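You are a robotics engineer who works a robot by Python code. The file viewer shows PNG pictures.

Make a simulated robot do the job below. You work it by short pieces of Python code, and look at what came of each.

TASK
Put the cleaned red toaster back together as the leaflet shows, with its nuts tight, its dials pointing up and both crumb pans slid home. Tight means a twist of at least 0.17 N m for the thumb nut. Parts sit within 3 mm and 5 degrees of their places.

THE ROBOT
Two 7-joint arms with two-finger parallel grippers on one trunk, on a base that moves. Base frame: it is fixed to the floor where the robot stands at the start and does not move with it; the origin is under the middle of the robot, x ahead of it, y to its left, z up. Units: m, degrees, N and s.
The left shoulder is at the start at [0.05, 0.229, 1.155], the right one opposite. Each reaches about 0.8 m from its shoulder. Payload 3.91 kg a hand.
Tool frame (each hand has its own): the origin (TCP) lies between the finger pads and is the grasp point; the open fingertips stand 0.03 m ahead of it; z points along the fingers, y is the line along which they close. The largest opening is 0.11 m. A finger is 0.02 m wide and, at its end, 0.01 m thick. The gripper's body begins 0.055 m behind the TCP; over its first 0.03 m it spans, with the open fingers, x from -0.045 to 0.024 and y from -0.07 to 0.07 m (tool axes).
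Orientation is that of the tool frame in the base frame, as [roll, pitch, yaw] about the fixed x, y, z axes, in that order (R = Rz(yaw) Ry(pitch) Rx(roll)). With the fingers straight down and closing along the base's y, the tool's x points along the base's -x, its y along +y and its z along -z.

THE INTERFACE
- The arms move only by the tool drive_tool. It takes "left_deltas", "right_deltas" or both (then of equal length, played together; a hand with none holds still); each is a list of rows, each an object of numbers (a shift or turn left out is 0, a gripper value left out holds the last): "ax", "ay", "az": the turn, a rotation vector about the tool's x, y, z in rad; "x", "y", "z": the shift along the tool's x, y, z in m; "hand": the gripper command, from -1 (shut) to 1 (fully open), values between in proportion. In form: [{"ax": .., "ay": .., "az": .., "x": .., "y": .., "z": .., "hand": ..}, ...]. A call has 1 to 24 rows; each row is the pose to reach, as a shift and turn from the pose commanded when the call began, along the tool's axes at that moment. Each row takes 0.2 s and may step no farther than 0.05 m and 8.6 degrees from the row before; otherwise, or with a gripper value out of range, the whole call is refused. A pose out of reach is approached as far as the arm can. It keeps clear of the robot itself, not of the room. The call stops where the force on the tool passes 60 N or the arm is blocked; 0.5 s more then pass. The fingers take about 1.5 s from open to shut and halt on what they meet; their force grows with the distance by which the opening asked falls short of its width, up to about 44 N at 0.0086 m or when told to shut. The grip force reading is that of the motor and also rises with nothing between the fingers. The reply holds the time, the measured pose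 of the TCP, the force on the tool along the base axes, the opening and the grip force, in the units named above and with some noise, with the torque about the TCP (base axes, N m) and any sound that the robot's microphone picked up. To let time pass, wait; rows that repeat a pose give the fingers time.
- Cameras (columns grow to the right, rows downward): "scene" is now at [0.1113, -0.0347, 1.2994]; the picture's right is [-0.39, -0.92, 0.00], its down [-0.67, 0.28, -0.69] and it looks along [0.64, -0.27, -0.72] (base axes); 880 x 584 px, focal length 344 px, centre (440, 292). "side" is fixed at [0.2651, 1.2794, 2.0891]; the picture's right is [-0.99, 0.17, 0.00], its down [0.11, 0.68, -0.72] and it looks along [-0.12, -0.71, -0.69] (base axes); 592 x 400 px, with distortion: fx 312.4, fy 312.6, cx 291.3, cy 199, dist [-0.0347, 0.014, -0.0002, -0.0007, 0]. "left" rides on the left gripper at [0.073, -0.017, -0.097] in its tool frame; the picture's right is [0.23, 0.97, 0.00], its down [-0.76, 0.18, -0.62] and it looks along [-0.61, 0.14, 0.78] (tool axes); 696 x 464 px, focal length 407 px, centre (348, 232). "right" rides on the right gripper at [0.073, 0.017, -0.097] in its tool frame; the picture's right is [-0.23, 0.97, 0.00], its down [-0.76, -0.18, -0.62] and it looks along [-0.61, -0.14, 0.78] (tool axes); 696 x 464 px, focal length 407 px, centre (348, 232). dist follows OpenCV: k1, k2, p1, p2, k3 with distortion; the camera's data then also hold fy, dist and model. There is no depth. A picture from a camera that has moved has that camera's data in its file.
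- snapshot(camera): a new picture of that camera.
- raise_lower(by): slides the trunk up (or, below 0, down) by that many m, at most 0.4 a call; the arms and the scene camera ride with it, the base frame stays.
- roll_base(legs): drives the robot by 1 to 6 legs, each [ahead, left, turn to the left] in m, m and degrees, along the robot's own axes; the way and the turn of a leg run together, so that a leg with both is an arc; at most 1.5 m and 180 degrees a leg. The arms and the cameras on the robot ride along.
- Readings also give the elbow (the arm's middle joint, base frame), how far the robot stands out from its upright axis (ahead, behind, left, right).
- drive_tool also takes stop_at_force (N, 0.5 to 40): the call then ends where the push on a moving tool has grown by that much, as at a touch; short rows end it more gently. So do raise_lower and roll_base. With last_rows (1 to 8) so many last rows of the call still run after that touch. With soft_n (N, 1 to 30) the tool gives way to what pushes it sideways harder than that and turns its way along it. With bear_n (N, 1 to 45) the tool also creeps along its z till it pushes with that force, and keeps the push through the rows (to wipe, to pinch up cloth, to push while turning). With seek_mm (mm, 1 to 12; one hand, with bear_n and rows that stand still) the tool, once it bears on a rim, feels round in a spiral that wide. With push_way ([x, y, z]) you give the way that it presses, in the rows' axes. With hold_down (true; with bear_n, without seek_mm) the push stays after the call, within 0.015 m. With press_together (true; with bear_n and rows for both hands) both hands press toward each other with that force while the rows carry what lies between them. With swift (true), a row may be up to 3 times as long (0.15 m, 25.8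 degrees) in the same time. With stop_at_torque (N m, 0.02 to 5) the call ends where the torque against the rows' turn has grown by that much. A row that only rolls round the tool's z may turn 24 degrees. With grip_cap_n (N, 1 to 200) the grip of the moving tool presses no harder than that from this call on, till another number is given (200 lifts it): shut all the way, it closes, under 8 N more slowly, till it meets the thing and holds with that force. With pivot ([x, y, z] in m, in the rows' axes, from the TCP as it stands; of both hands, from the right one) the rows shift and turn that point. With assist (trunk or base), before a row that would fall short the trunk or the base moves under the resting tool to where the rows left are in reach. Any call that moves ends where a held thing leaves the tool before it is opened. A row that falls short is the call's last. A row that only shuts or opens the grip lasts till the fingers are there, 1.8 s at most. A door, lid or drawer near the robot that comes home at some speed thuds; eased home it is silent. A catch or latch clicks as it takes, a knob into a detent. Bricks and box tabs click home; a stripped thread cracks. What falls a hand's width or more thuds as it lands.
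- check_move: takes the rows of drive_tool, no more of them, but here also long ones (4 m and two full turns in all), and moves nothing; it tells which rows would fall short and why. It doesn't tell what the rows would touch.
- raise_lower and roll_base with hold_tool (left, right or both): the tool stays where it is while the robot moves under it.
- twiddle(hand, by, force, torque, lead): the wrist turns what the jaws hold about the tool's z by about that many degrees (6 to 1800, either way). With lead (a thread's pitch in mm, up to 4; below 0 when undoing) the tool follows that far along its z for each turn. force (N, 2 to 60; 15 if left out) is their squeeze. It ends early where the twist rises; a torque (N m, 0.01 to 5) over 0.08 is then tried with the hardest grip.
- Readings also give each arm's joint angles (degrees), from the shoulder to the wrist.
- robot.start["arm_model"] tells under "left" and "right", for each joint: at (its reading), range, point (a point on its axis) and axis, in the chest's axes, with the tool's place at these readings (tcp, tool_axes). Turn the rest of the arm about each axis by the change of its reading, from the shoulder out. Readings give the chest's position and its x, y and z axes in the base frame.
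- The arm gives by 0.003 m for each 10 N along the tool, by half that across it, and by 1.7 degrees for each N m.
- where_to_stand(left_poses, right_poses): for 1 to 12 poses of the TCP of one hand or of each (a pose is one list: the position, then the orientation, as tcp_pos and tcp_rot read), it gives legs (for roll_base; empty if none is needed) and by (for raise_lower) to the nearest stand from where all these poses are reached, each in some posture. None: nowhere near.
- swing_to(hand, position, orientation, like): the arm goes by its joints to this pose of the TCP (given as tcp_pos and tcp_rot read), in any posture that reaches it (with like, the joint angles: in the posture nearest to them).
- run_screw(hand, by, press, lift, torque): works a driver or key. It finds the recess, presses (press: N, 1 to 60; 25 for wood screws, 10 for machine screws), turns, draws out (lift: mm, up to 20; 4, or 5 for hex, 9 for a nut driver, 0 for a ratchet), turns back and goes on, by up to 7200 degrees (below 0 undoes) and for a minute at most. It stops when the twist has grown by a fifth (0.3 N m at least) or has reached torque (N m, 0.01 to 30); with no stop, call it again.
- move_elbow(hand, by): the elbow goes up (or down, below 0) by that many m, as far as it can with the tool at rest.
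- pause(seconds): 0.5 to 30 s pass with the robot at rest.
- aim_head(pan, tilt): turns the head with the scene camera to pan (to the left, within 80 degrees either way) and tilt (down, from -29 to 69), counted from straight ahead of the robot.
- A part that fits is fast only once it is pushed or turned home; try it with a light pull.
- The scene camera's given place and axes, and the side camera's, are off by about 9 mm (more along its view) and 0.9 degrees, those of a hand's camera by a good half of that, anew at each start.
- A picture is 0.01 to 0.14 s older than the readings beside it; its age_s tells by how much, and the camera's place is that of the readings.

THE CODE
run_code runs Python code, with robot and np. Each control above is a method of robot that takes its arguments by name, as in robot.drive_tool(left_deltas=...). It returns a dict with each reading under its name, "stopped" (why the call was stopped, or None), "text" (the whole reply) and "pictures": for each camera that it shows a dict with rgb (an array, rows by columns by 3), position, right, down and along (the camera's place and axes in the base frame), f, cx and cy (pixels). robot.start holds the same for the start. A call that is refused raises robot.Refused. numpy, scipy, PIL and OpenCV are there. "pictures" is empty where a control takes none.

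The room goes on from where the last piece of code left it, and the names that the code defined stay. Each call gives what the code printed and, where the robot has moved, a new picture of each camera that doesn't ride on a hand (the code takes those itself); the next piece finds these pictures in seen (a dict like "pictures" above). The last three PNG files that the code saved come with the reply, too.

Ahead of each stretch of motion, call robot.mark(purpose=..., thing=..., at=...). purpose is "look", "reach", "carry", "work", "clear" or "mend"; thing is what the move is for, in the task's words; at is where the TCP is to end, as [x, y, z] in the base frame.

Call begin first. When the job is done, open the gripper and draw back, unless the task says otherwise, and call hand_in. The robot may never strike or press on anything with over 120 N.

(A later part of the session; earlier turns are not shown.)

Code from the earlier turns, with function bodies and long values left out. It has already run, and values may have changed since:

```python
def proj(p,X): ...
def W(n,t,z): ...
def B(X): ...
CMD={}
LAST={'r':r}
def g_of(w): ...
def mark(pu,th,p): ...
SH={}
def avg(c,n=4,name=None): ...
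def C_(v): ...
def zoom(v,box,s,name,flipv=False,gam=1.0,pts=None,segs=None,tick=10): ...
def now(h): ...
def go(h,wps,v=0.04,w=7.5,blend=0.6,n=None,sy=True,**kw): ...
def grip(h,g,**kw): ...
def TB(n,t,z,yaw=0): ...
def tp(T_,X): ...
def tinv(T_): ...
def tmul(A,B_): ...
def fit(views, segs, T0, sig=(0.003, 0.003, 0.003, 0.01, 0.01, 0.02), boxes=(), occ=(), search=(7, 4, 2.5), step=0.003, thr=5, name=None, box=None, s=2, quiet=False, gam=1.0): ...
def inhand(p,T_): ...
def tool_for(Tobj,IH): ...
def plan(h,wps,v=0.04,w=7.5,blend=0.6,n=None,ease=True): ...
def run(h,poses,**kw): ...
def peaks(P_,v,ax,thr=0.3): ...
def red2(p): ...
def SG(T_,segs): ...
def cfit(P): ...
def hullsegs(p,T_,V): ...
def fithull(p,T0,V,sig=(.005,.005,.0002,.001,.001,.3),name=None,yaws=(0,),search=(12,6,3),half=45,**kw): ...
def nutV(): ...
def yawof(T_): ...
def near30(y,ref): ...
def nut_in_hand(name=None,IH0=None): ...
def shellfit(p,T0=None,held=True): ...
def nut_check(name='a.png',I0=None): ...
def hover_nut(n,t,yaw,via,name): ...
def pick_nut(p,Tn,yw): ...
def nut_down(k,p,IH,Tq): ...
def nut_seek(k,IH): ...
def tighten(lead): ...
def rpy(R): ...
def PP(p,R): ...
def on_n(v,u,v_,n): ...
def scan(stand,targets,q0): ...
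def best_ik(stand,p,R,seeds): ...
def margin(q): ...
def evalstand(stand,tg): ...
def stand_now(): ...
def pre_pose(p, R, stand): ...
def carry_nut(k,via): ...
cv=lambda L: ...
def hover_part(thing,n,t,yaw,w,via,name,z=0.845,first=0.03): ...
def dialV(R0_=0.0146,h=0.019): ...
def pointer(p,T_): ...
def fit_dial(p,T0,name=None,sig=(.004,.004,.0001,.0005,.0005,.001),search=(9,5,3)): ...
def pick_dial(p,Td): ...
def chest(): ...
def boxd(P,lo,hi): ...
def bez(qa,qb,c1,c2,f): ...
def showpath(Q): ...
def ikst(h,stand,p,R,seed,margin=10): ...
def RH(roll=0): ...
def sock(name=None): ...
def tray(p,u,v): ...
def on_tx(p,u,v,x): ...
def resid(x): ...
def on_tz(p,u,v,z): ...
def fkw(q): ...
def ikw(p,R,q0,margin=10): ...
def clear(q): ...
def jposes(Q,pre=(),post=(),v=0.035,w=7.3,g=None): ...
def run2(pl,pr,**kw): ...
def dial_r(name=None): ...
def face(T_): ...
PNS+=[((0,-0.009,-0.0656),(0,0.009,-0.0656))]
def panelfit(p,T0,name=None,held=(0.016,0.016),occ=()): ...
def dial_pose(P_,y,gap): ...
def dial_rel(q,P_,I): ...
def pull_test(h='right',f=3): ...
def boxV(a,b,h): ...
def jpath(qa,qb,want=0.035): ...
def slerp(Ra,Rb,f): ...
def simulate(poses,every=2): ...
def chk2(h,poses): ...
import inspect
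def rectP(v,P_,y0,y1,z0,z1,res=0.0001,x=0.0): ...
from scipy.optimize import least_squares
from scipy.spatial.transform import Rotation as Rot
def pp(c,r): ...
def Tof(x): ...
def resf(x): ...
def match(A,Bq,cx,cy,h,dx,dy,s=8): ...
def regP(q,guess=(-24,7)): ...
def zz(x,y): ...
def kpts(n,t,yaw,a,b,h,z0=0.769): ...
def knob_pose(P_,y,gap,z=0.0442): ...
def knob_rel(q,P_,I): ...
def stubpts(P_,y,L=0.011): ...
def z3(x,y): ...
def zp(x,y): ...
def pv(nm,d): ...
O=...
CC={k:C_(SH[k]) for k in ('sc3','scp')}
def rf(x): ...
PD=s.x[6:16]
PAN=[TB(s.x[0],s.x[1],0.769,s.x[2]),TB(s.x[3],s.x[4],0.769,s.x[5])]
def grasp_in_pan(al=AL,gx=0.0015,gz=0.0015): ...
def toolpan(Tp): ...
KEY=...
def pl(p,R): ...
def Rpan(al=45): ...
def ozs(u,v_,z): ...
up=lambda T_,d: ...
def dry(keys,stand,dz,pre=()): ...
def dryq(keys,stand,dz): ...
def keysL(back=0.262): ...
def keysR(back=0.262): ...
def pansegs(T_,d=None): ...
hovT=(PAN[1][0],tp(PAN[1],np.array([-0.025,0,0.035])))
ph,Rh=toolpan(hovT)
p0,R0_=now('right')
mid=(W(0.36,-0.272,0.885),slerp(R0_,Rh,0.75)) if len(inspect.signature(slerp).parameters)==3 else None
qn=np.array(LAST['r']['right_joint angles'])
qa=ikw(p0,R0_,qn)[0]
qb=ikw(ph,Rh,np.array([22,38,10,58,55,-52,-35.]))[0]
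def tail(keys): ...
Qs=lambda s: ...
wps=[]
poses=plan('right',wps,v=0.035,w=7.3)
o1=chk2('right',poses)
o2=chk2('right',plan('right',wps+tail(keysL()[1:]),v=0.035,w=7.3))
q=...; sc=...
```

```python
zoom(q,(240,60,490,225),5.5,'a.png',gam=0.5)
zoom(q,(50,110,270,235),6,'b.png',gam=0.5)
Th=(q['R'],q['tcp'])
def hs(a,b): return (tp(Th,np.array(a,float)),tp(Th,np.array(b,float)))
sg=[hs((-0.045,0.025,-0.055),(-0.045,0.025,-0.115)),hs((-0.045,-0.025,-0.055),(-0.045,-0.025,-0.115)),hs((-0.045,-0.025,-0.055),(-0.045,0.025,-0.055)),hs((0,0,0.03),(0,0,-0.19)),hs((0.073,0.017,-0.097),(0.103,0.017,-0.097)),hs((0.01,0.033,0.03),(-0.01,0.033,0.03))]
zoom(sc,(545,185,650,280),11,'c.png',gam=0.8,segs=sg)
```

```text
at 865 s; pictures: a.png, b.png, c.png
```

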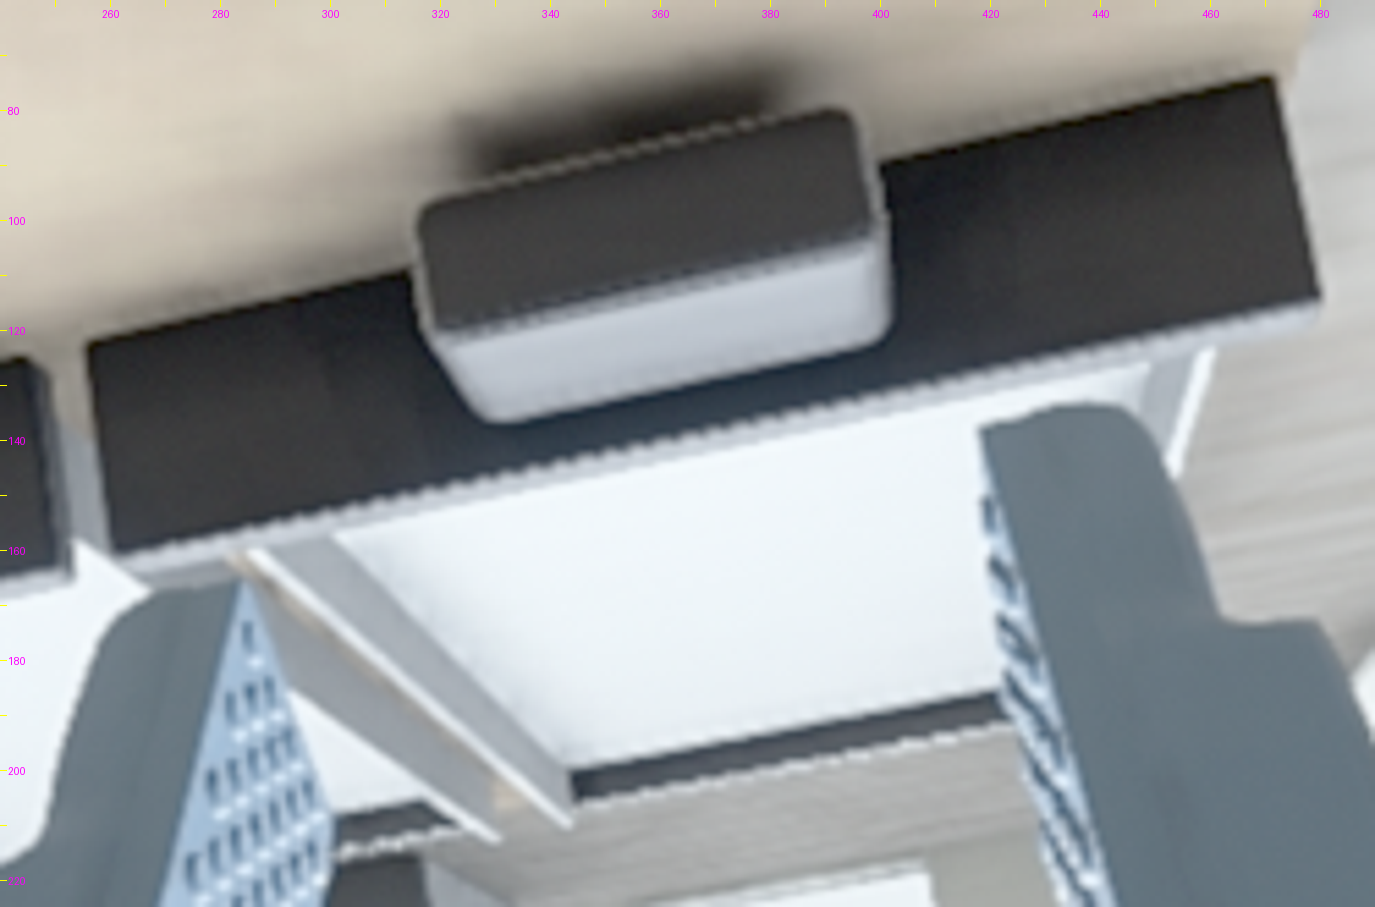

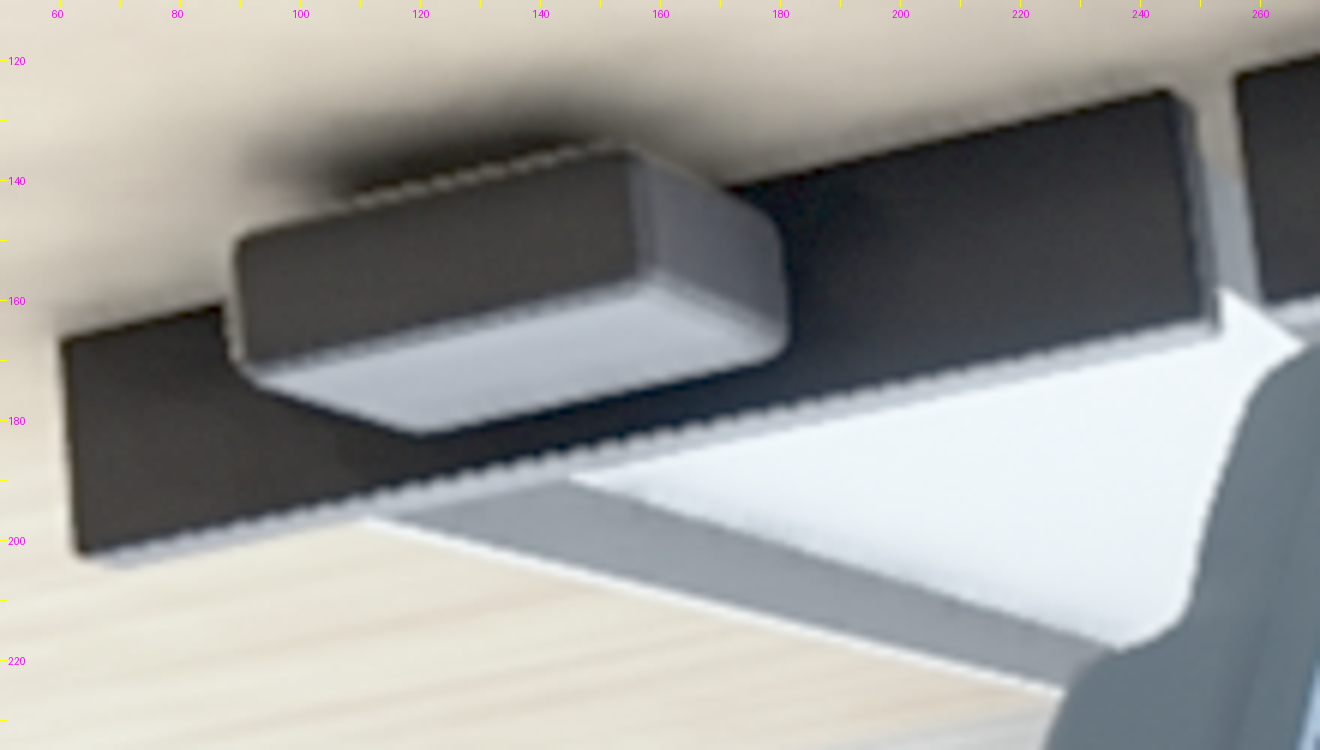

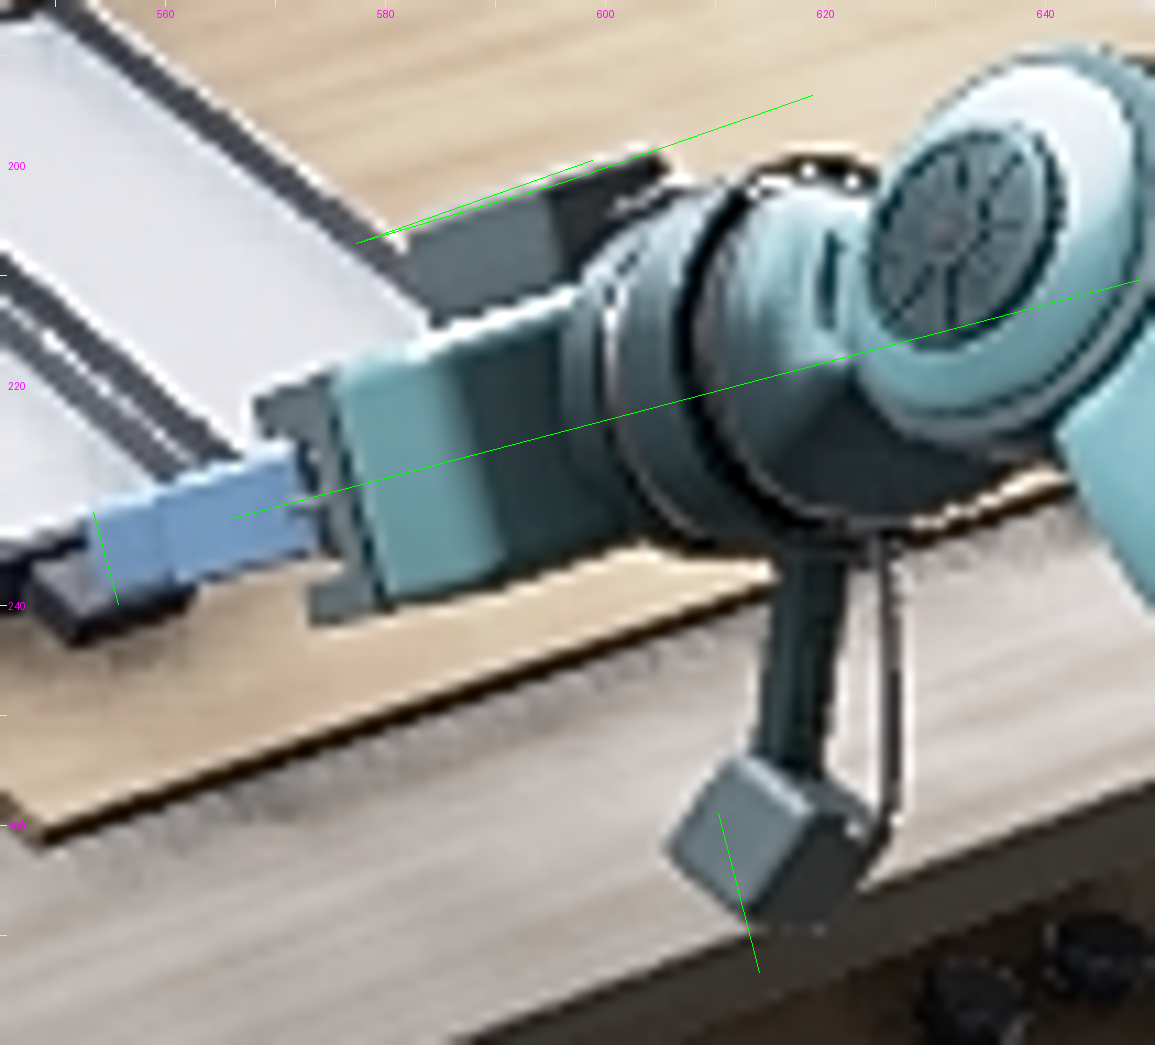

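```python
def za(x,y): return np.array([240+x/5.5,60+y/5.5])
def zb(x,y): return np.array([50+x/6,110+y/6])
OH=[(1,za,{'pbfR':(88,343),'pbfL':(1273,73),'ptfR':(109,557),'ptfL':(1322,298),'ptbL':(1314,324),'tbfR':(416,205),'tbfL':(858,101),'tfR':(431,341),'tfL':(880,238),'tbR':(484,428),'tbL':(893,338),'farR':(570,829)}),
(0,zb,{'pbfR':(60,339),'pbfL':(1170,90),'ptfR':(75,556),'ptfL':(1200,318),'ptbL':(1221,334),'ptbR':(118,569),'tbfR':(232,237),'tbfL':(640,138),'tfR':(241,378),'tfL':(650,283),'tbR':(418,437),'tbL':(792,355)}),(0,za,{'farL':(499,842)})]
LN=[(1,-1,za(250,553)),(1,1,za(1217,346)),(1,1,za(1181,470)),(0,-1,zb(358,522)),(0,-1,zb(1064,697))]
cq=C_(q)
def dl(c,A_,B_,u):
    a=proj(c,A_); b=proj(c,B_); d=(b-a)/np.linalg.norm(b-a); return (u-a)[0]*d[1]-(u-a)[1]*d[0]
def rf2(x):
    o=[]; d=x[6:16]
    for i,f,ob in OH:
        T_=TB(x[3*i],x[3*i+1],0.769+x[16],x[3*i+2])
        for nm,u in ob.items(): o.append(proj(cq,tp(T_,pv(nm,d)))-f(*u))
    for i,sy,u in LN:
        T_=TB(x[3*i],x[3*i+1],0.769+x[16],x[3*i+2]); o.append([dl(cq,tp(T_,np.array([0.01,sy*d[1],d[2]])),tp(T_,np.array([d[0],sy*d[1],d[2]])),u)])
    for k,i,f,ob in O:
        off=x[17:19] if k=='sc3' else x[19:21]
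        T_=TB(x[3*i],x[3*i+1],0.769,x[3*i+2])
        for nm,u in ob.items(): o.append((proj(CC[k],tp(T_,pv(nm,d)))-f(*u)-off)*0.8)
    o.append([x[16]/0.001])
    return np.concatenate(o)
x0=np.concatenate([[0.541,-0.381,0,0.54,-0.277,0],PD,[0,0,0,2,0.6]])
s=least_squares(rf2,x0); print(np.round(s.x,4)); print(np.round(np.abs(s.fun).max(),1),np.round(s.fun.std(),2)); print(np.round(s.fun[:55],1))
PD=s.x[6:16]; PAN=[TB(s.x[0],s.x[1],0.769+s.x[16],s.x[2]),TB(s.x[3],s.x[4],0.769+s.x[16],s.x[5])]
zoom(q,(40,50,500,240),3,'a.png',segs=pansegs(PAN[0])+pansegs(PAN[1]),gam=0.6)
```

```text
[ 0.5382 -0.3788  0.2922  0.5377 -0.2747  0.3141  0.2042  0.0459  0.0112  0.0494  0.0188  0.0047  0.0166  0.0187  0.0039  0.0146  0.0029 -0.5091
  1.3047  3.1215  1.091 ]
2.9 0.49
[-0.7 -0.2  0.4 -0.2  0.8 -0.2  0.2  0.3 -0.  -0.3 -1.  -0.1 -0.5  0.1  0.1  0.1  0.2  0.7  0.3 -0.5 -0.5  0.1 -0.3 -0.3 -0.3 -0.1 -0.6 -0.4 -0.2
  0.3 -0.5  0.3 -0.   0.3  0.4 -0.4 -0.2 -0.2 -0.4  0.7  0.1 -0.4  0.4  0.3  1.  -0.9  1.3 -0.7 -0.1 -0.3  0.1 -0.2  0.1  0.2  0.1]
at 865 s; pictures: a.png
```

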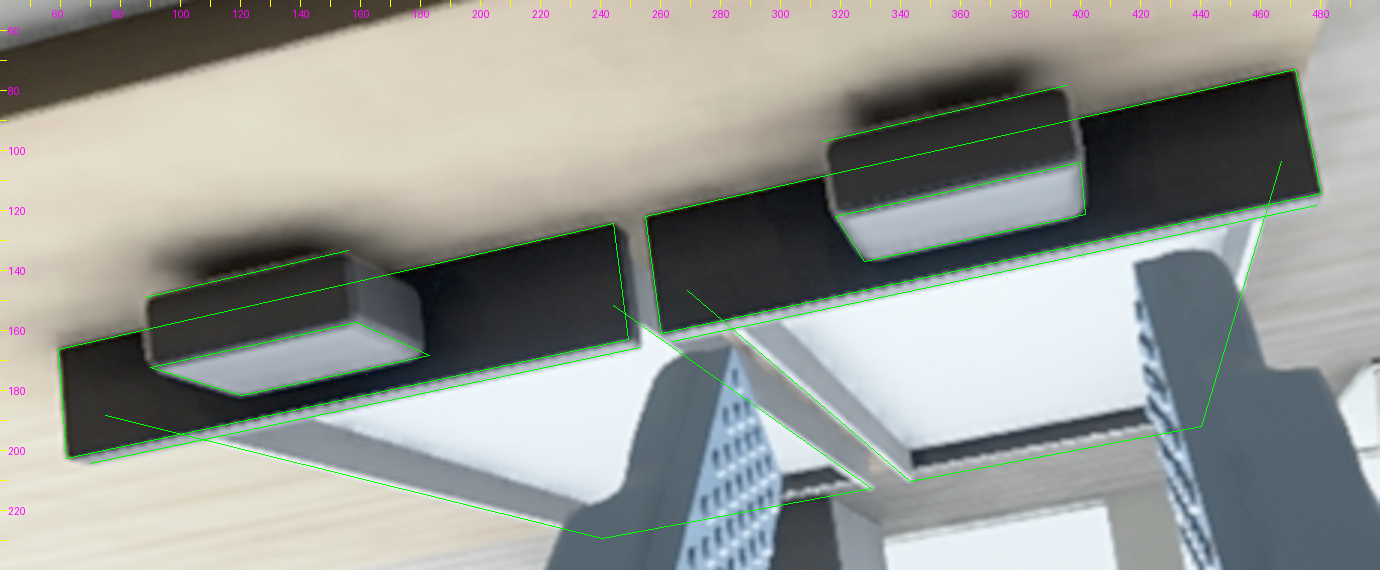

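```python
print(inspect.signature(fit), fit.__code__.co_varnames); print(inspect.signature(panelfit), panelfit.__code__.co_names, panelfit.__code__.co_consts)
GP=grasp_in_pan(45,gx=0.002,gz=0.001)
pg,Rg=toolpan(PAN[1]); print(B(pg))
pg=pg+Rg[:,1]*0.0004
CMD['right']=(q['tcp'],q['R'])
pm=pg+W(-0.010,0,0.010)
r=go('right',[(pm,Rg),(pg,Rg)],v=0.006,sy=False,stop_at_force=3)
q=avg('right',3,'pL2')
zoom(q,(180,90,540,290),3.8,'a.png',segs=pansegs(PAN[0])+pansegs(PAN[1]),gam=0.6)
```

```text
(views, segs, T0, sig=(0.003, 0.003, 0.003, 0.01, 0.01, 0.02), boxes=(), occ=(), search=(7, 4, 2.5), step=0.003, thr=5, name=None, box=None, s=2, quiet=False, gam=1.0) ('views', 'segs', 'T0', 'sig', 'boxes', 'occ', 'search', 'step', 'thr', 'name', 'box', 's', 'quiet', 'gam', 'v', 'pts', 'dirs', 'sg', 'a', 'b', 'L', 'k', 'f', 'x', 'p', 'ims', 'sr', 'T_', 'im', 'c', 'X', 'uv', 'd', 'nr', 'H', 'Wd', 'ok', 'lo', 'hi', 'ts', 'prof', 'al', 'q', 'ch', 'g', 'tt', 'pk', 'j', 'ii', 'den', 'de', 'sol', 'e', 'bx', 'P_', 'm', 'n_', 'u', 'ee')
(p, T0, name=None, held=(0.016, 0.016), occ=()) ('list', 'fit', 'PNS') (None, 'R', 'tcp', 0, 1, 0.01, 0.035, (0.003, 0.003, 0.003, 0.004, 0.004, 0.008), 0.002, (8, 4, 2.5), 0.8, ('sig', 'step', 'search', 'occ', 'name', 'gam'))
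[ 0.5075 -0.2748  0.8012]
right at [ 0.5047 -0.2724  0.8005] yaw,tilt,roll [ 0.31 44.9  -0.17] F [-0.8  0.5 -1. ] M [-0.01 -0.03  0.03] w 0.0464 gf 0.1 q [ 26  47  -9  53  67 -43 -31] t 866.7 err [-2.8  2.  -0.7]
at 867 s; pictures: scene, side, a.png
```

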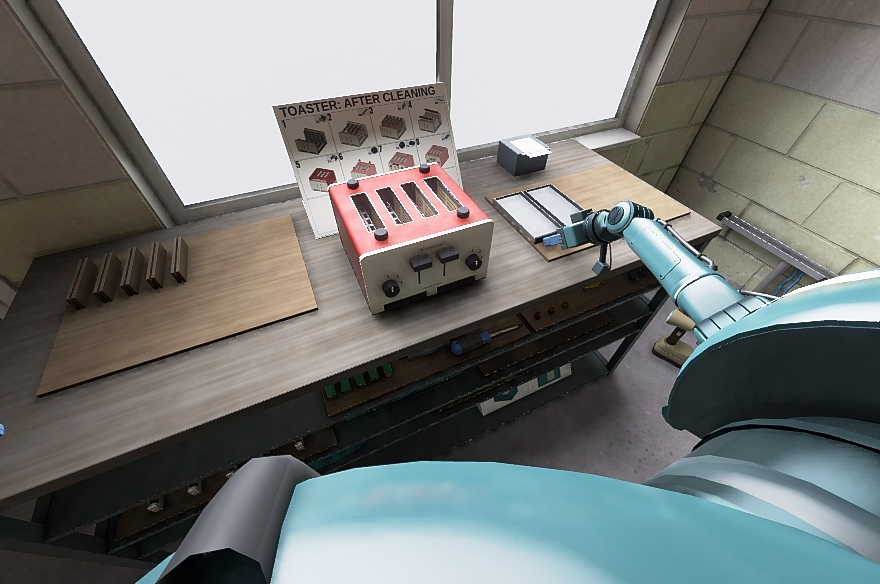

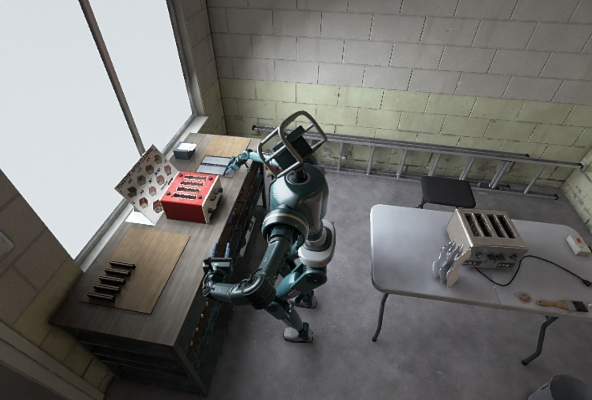

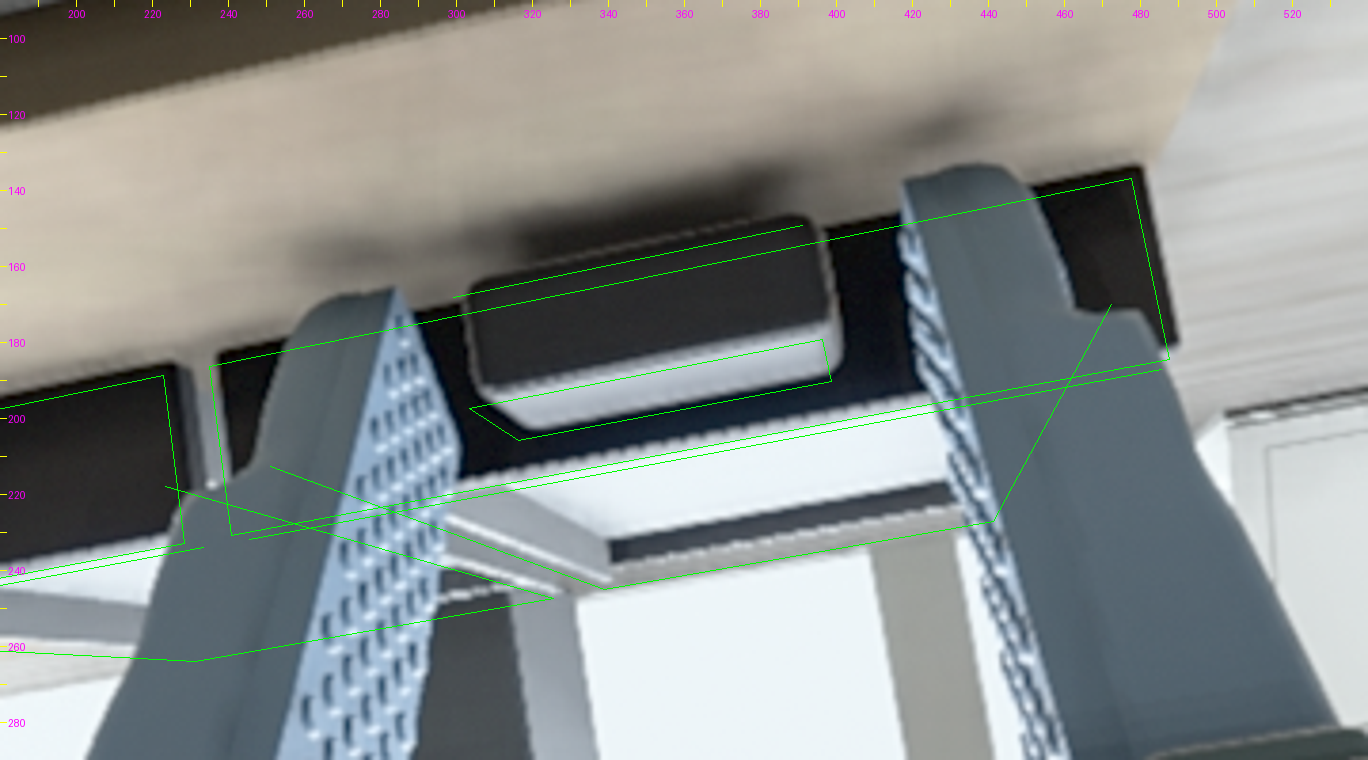

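```python
def PANS(d=None):
    L,Wb,hb,Wf,hf,tf,Wt,Lt,z0,z1=PD if d is None else d
    return [((0,Wf-0.001,0),(0,Wt+0.004,0)),((0,-Wf+0.001,0),(0,-Wt-0.004,0)),((0,Wf,0.001),(0,Wf,hf-0.001)),((0,-Wf,0.001),(0,-Wf,hf-0.001)),((0,Wf-0.001,hf),(0,-Wf+0.001,hf)),
     ((-Lt,Wt-0.002,z1),(-Lt,-Wt+0.002,z1)),((0,Wt-0.002,z1),(0,-Wt+0.002,z1)),((-Lt,Wt-0.002,z0),(-Lt,-Wt+0.002,z0)),
     ((L-0.0015,Wb-0.003,0.0015),(L-0.0015,-Wb+0.003,0.0015)),((0.10,-Wb+0.0015,0.0015),(L-0.005,-Wb+0.0015,0.0015)),((0.10,-Wb+0.0015,hb),(L-0.005,-Wb+0.0015,hb))]
def panfit(q,T0,name='a.png',sig=(0.003,0.003,0.003,0.01,0.015,0.01),box=(200,100,520,290),search=(6,3,2)):
    return fit([q],PANS(),T0,sig=sig,step=0.002,search=search,name=name,box=box,s=4,gam=0.6)
T1=panfit(SH['pL1'],PAN[1],'b.png',box=(230,50,500,240))
T2=panfit(q,PAN[1])
def padrep(q,T_):
    Lh=tmul(tinv(T_),(q['R'],q['tcp']))
    print('tip corners in pan',np.round(tp(Lh,np.array([0.01,0,0.03])),4),np.round(tp(Lh,np.array([-0.01,0,0.03])),4),'rot',np.round(np.degrees(Rot.from_matrix(Lh[0]@GP[0].T).as_rotvec()),1))
padrep(q,T2)
```

```text
fit [ 0.5377 -0.2748  0.772 ] rx,ry,yaw [ 0.06 -0.07  0.46] n 246 med px 0.19 sd [0.23 0.07 0.1 ]
fit [ 0.5384 -0.2736  0.7704] rx,ry,yaw [0.01 0.05 0.45] n 201 med px 0.21 sd [0.62 0.63 0.15]
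tip corners in pan [-0.0196  0.0014  0.0017] [-0.0055  0.0013  0.0158] rot [-0.1  0.  -0.3]
at 867 s; pictures: b.png, a.png
```

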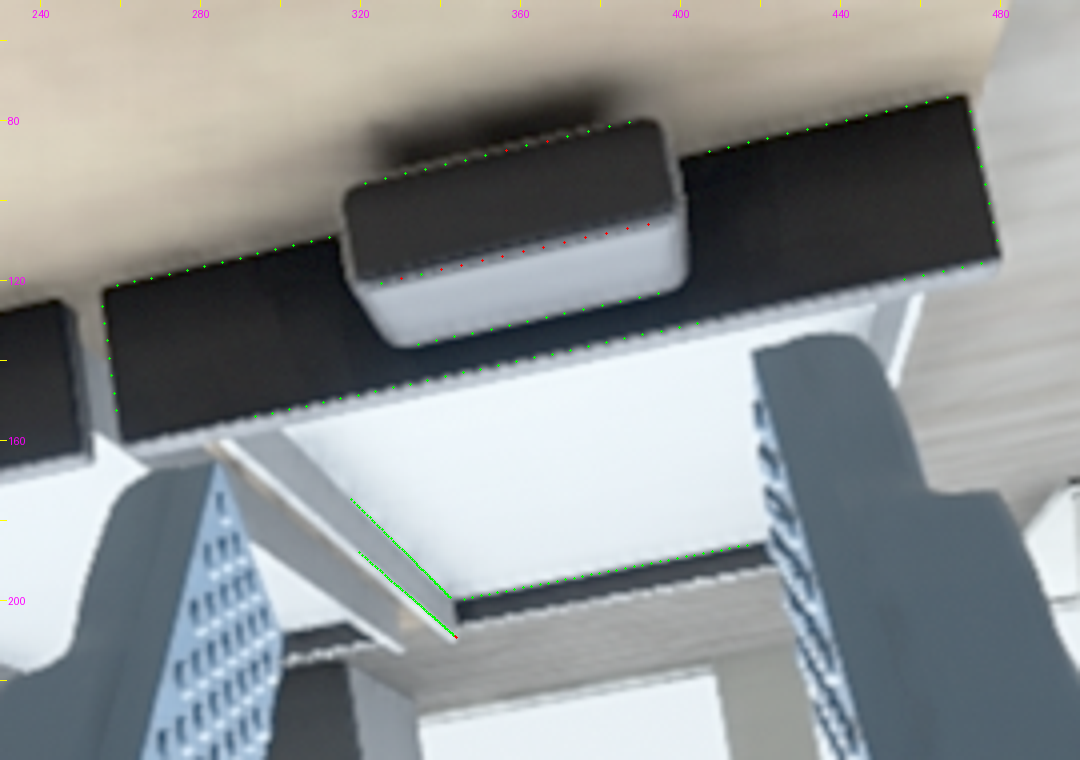

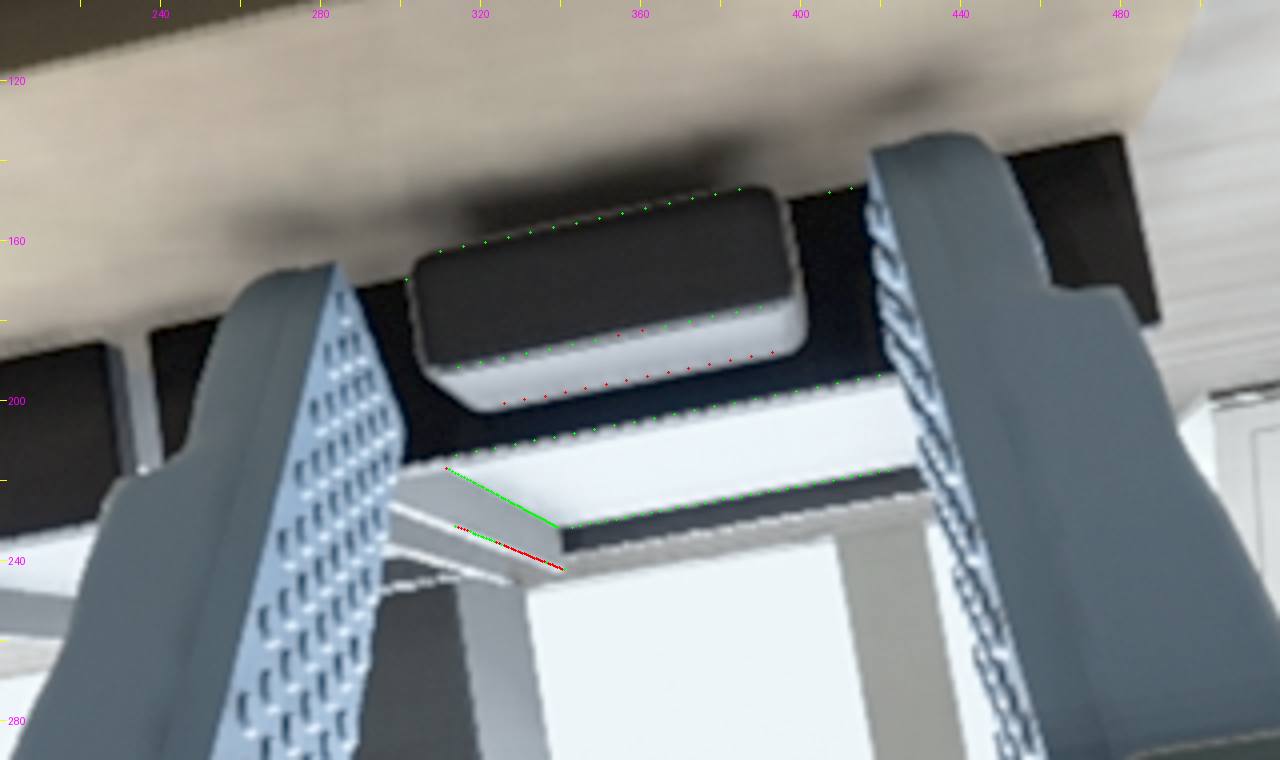

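```python
CMD['right']=(q['tcp'],q['R'])
pg=q['tcp']+W(0.003,-0.001,-0.0013)
r=go('right',[(pg,q['R'])],v=0.003,sy=False,stop_at_force=3)
r=grip('right',-1,grip_cap_n=40)
q0=avg('right',3,'pL3'); T3=panfit(q0,T2,'b.png'); padrep(q0,T3)
mark('carry','crumb pan',toolpan(KEY['startL'])[0])
p,R=CMD['right']
r=go('right',[(p+np.array([0,0,0.02]),R)],v=0.007,sy=False)
q=avg('right',3,'pL4')
IP0=inhand(q0,T3)
T4=panfit(q,tmul((q['R'],q['tcp']),IP0),'a.png',sig=(0.002,0.002,0.002,0.01,0.04,0.01),search=(9,4,2)); padrep(q,T4)
sc=avg('scene',4,'scs'); zoom(sc,(485,165,625,265),8,'c.png',gam=0.8)
```

```text
right at [ 0.5083 -0.2745  0.7997] yaw,tilt,roll [ 0.35 45.01 -0.17] F [-0.2 -0.8  0.1] M [0.01 0.03 0.01] w 0.0464 gf 0.1 q [ 27  46  -9  52  67 -43 -32] t 867.5 err [ 0.7 -1.1  0.5]
right at [ 0.5084 -0.2745  0.7997] yaw,tilt,roll [ 0.32 45.02 -0.14] F [0.5 0.4 0.4] M [ 0.05  0.01 -0.01] w 0.0331 gf 44.1 q [ 27  46  -9  52  67 -43 -32] t 868.3 
fit [ 0.5386 -0.2745  0.7713] rx,ry,yaw [-0.14 -0.    0.68] n 156 med px 0.18 sd [0.62 0.17 0.16]
tip corners in pan [-0.016   0.0003  0.0001] [-0.0019  0.0001  0.0142] rot [ 0.  -0.  -0.4]
right at [ 0.5061 -0.2738  0.8189] yaw,tilt,roll [ 0.32 44.92 -0.09] F [ 0.3  0.2 -1.2] M [-0.02  0.11  0.  ] w 0.0331 gf 43.6 q [ 26  48  -9  56  66 -45 -28] t 869.4 err [-1.6 -0.5 -0.3]
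fit [ 0.5366 -0.2737  0.7903] rx,ry,yaw [-0.07  0.06  0.61] n 156 med px 0.13 sd [0.6  0.16 0.15]
tip corners in pan [-0.0164  0.0001  0.0002] [-0.0023 -0.      0.0144] rot [ 0.   0.  -0.4]
at 869 s; pictures: scene, side, b.png, a.png, c.png
```

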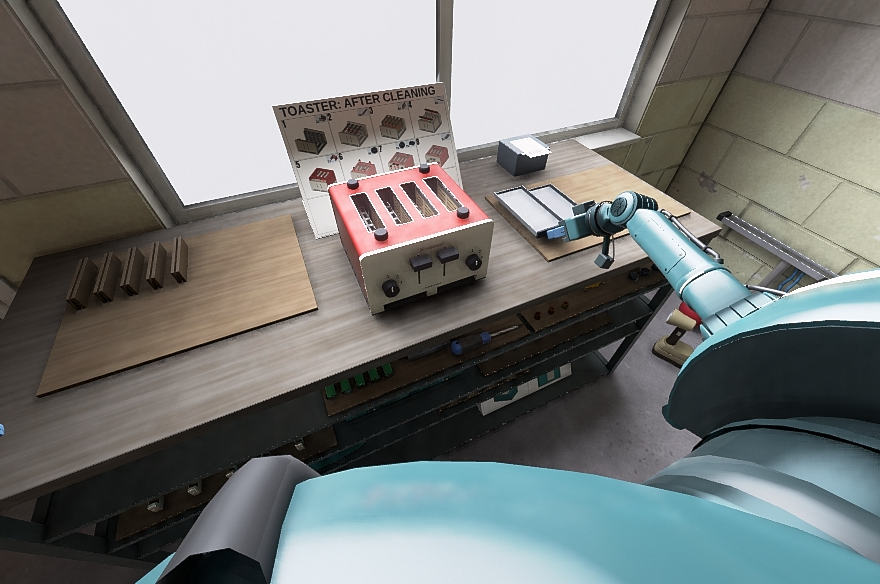

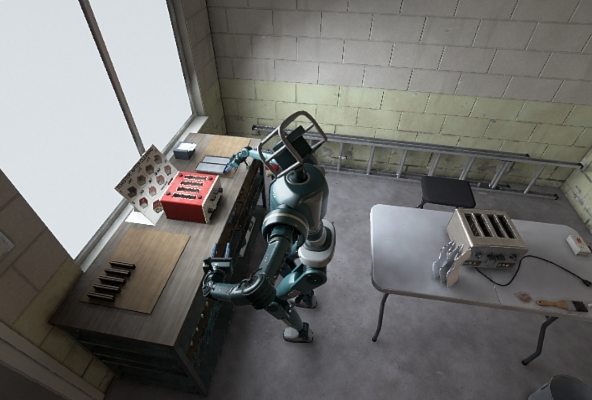

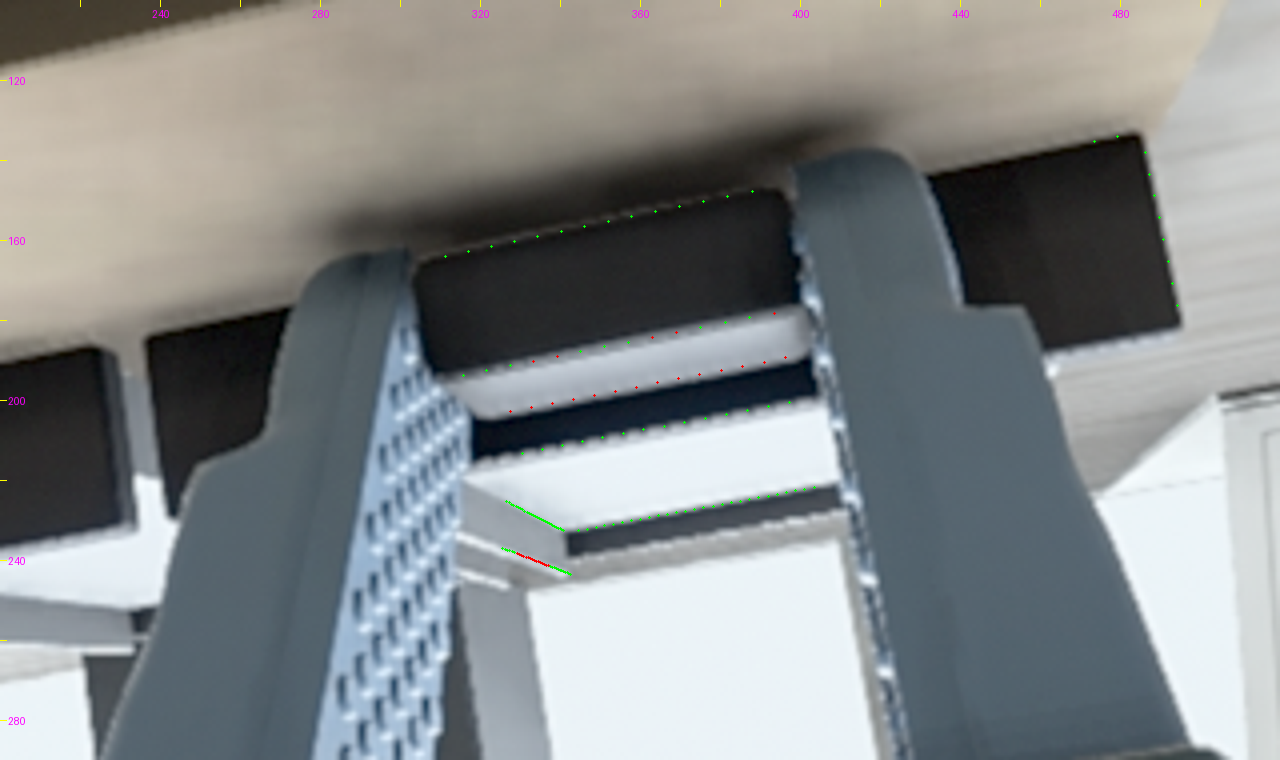

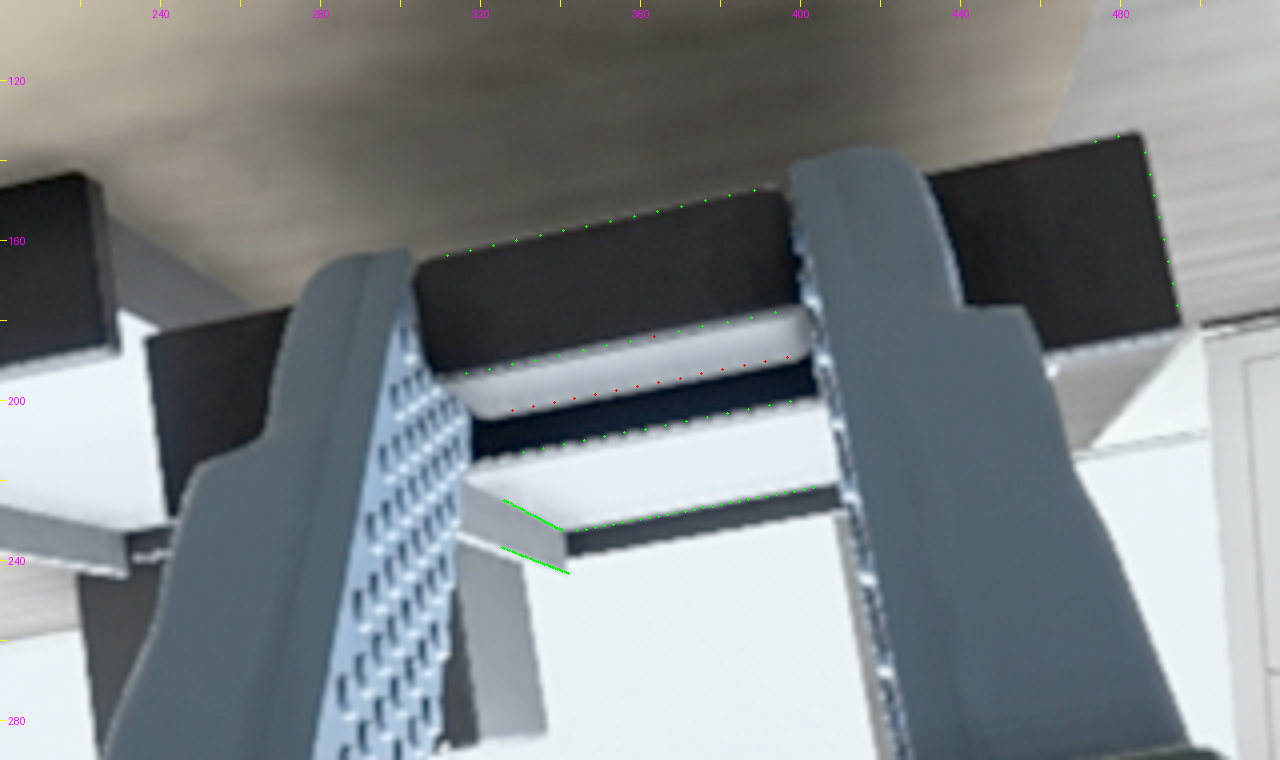

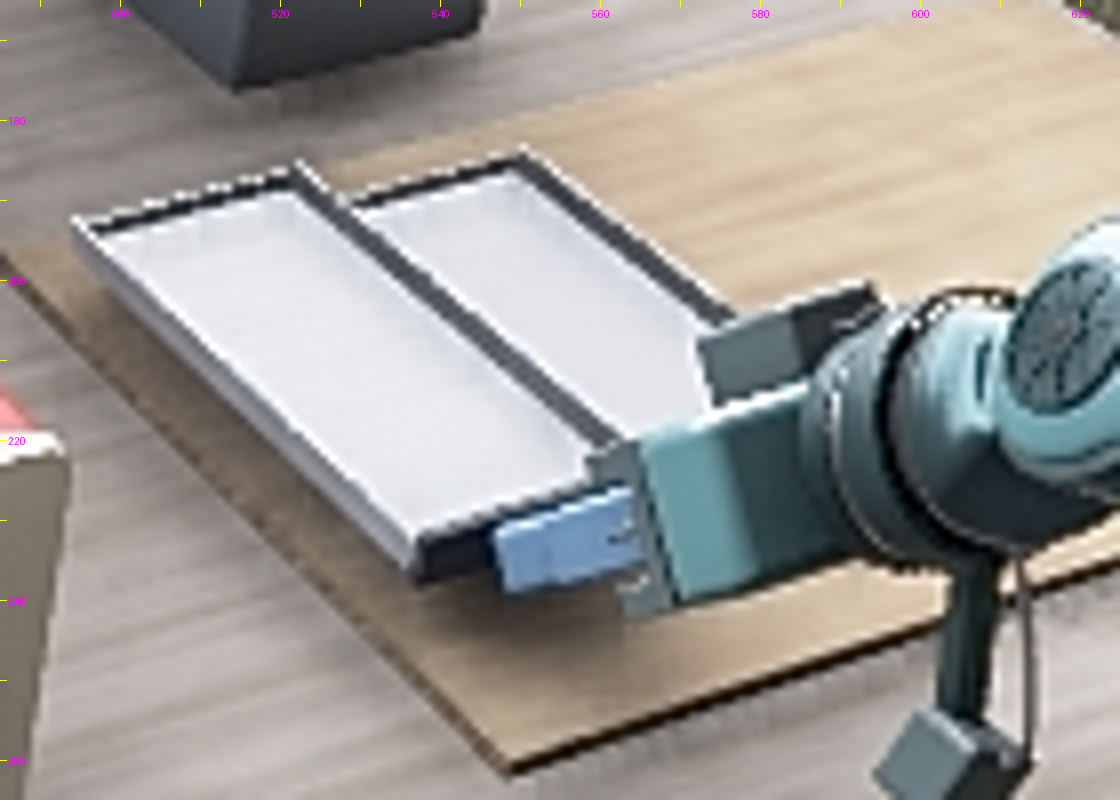

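```python
IP=inhand(q,T4)
Pn=TB(0.4873,0.073,0.839,0.0)
def pan_at(P_,y,depth,dz=0.003,pitch=0,yaw=0):
    # depth: how far the far end is inside the panel's face
    R=P_[0]@Rot.from_euler('yz',[pitch,yaw],degrees=True).as_matrix()
    far=tp(P_,np.array([depth,y,-0.0656+dz])); return (R,far-R@np.array([PD[0],0,0]))
def pan_rel(q,P_,I):
    L=tmul(tinv(P_),tmul((q['R'],q['tcp']),I)); f=tp(L,np.array([PD[0],0,0]))
    print('pan far: depth %.4f y %.4f over floor %.4f | plate: x %.4f y %.4f over floor %.4f'%(f[0],f[1],f[2]+0.0656,L[1][0],L[1][1],L[1][2]+0.0656),'rot',np.round(np.degrees(Rot.from_matrix(L[0]).as_rotvec()),2)); return L
def carry_poses(y,I,tcorner):
    wps=[tool_for(TB(0.256,tcorner,0.792,0),I),tool_for(pan_at(Pn,y,-0.028,0.012),I),]
    wps[-1]=tool_for(pan_at(Pn,y,-0.024,0.005),I)
    ps=plan('right',wps,v=0.028,w=7)
    cl=[]
    for p,R,g in ps:
        T_=tmul((R,p),I); pts=np.array([B(tp(T_,np.array([x,s_*0.046,0]))) for x in np.linspace(0,0.204,12) for s_ in (-1,1)])
        d=np.hypot(np.maximum(0.485-pts[:,0],0),np.maximum(np.maximum(-0.06-pts[:,1],pts[:,1]-0.205),0)); cl.append(d.min())
    print(len(ps),np.round(cl,3)); return ps
CMD['right']=(q['tcp'],q['R'])
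poses=carry_poses(0.058,IP,-0.19)
chk2('right',poses)
chk2('right',plan('right',[(p,R) for p,R,g in poses[3::4]]+[poses[-1][:2],tool_for(pan_at(Pn,0.058,0.2,0.001),IP)],v=0.03))
```

```text
24 [0.161 0.154 0.146 0.138 0.13  0.123 0.115 0.107 0.099 0.091 0.083 0.061 0.037 0.024 0.024 0.024 0.023 0.023 0.023 0.023 0.022 0.022 0.022 0.022]
check: every row is in reach
check: every row is in reach
at 869 s; pictures: scene, side
```

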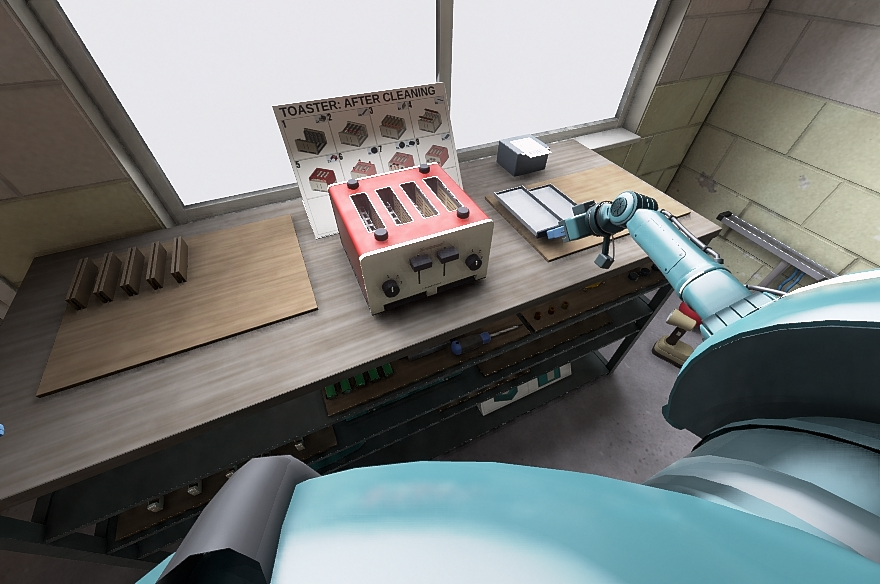

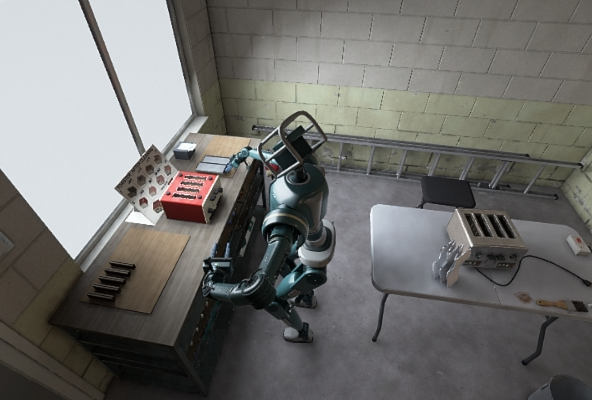

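```python
r=run('right',poses)
q=avg('right',4,'pL5'); sc=avg('scene',5,'sct')
T5=panfit(q,tmul((q['R'],q['tcp']),IP),'b.png',sig=(0.001,0.001,0.001,0.01,0.02,0.01)); padrep(q,T5)
sg=[(tp(Pn,np.array(a,float)),tp(Pn,np.array(b,float))) for a,b in PNS]
zoom(q,(150,100,650,350),2.7,'a.png',segs=sg,gam=0.7)
zoom(sc,(360,270,520,430),7,'c.png',gam=0.7,segs=sg+pansegs(T5))
```

```text
right at [0.231  0.1287 0.8089] yaw,tilt,roll [ 0.02 44.83  0.21] F [ 0.   0.8 -0.1] M [-0.01  0.1   0.01] w 0.0331 gf 44.1 q [  39   52 -103  138  -16  -88   99] t 876.0 err [ 2.4 -2.5  2. ]
fit [0.2617 0.1289 0.7802] rx,ry,yaw [-0.04  0.25  0.45] n 158 med px 0.16 sd [0.51 0.14 0.13]
tip corners in pan [-0.0167  0.      0.0003] [-0.0026 -0.0001  0.0145] rot [ 0.2 -0.1 -0.3]
at 876 s; pictures: scene, side, b.png, a.png, c.png
```

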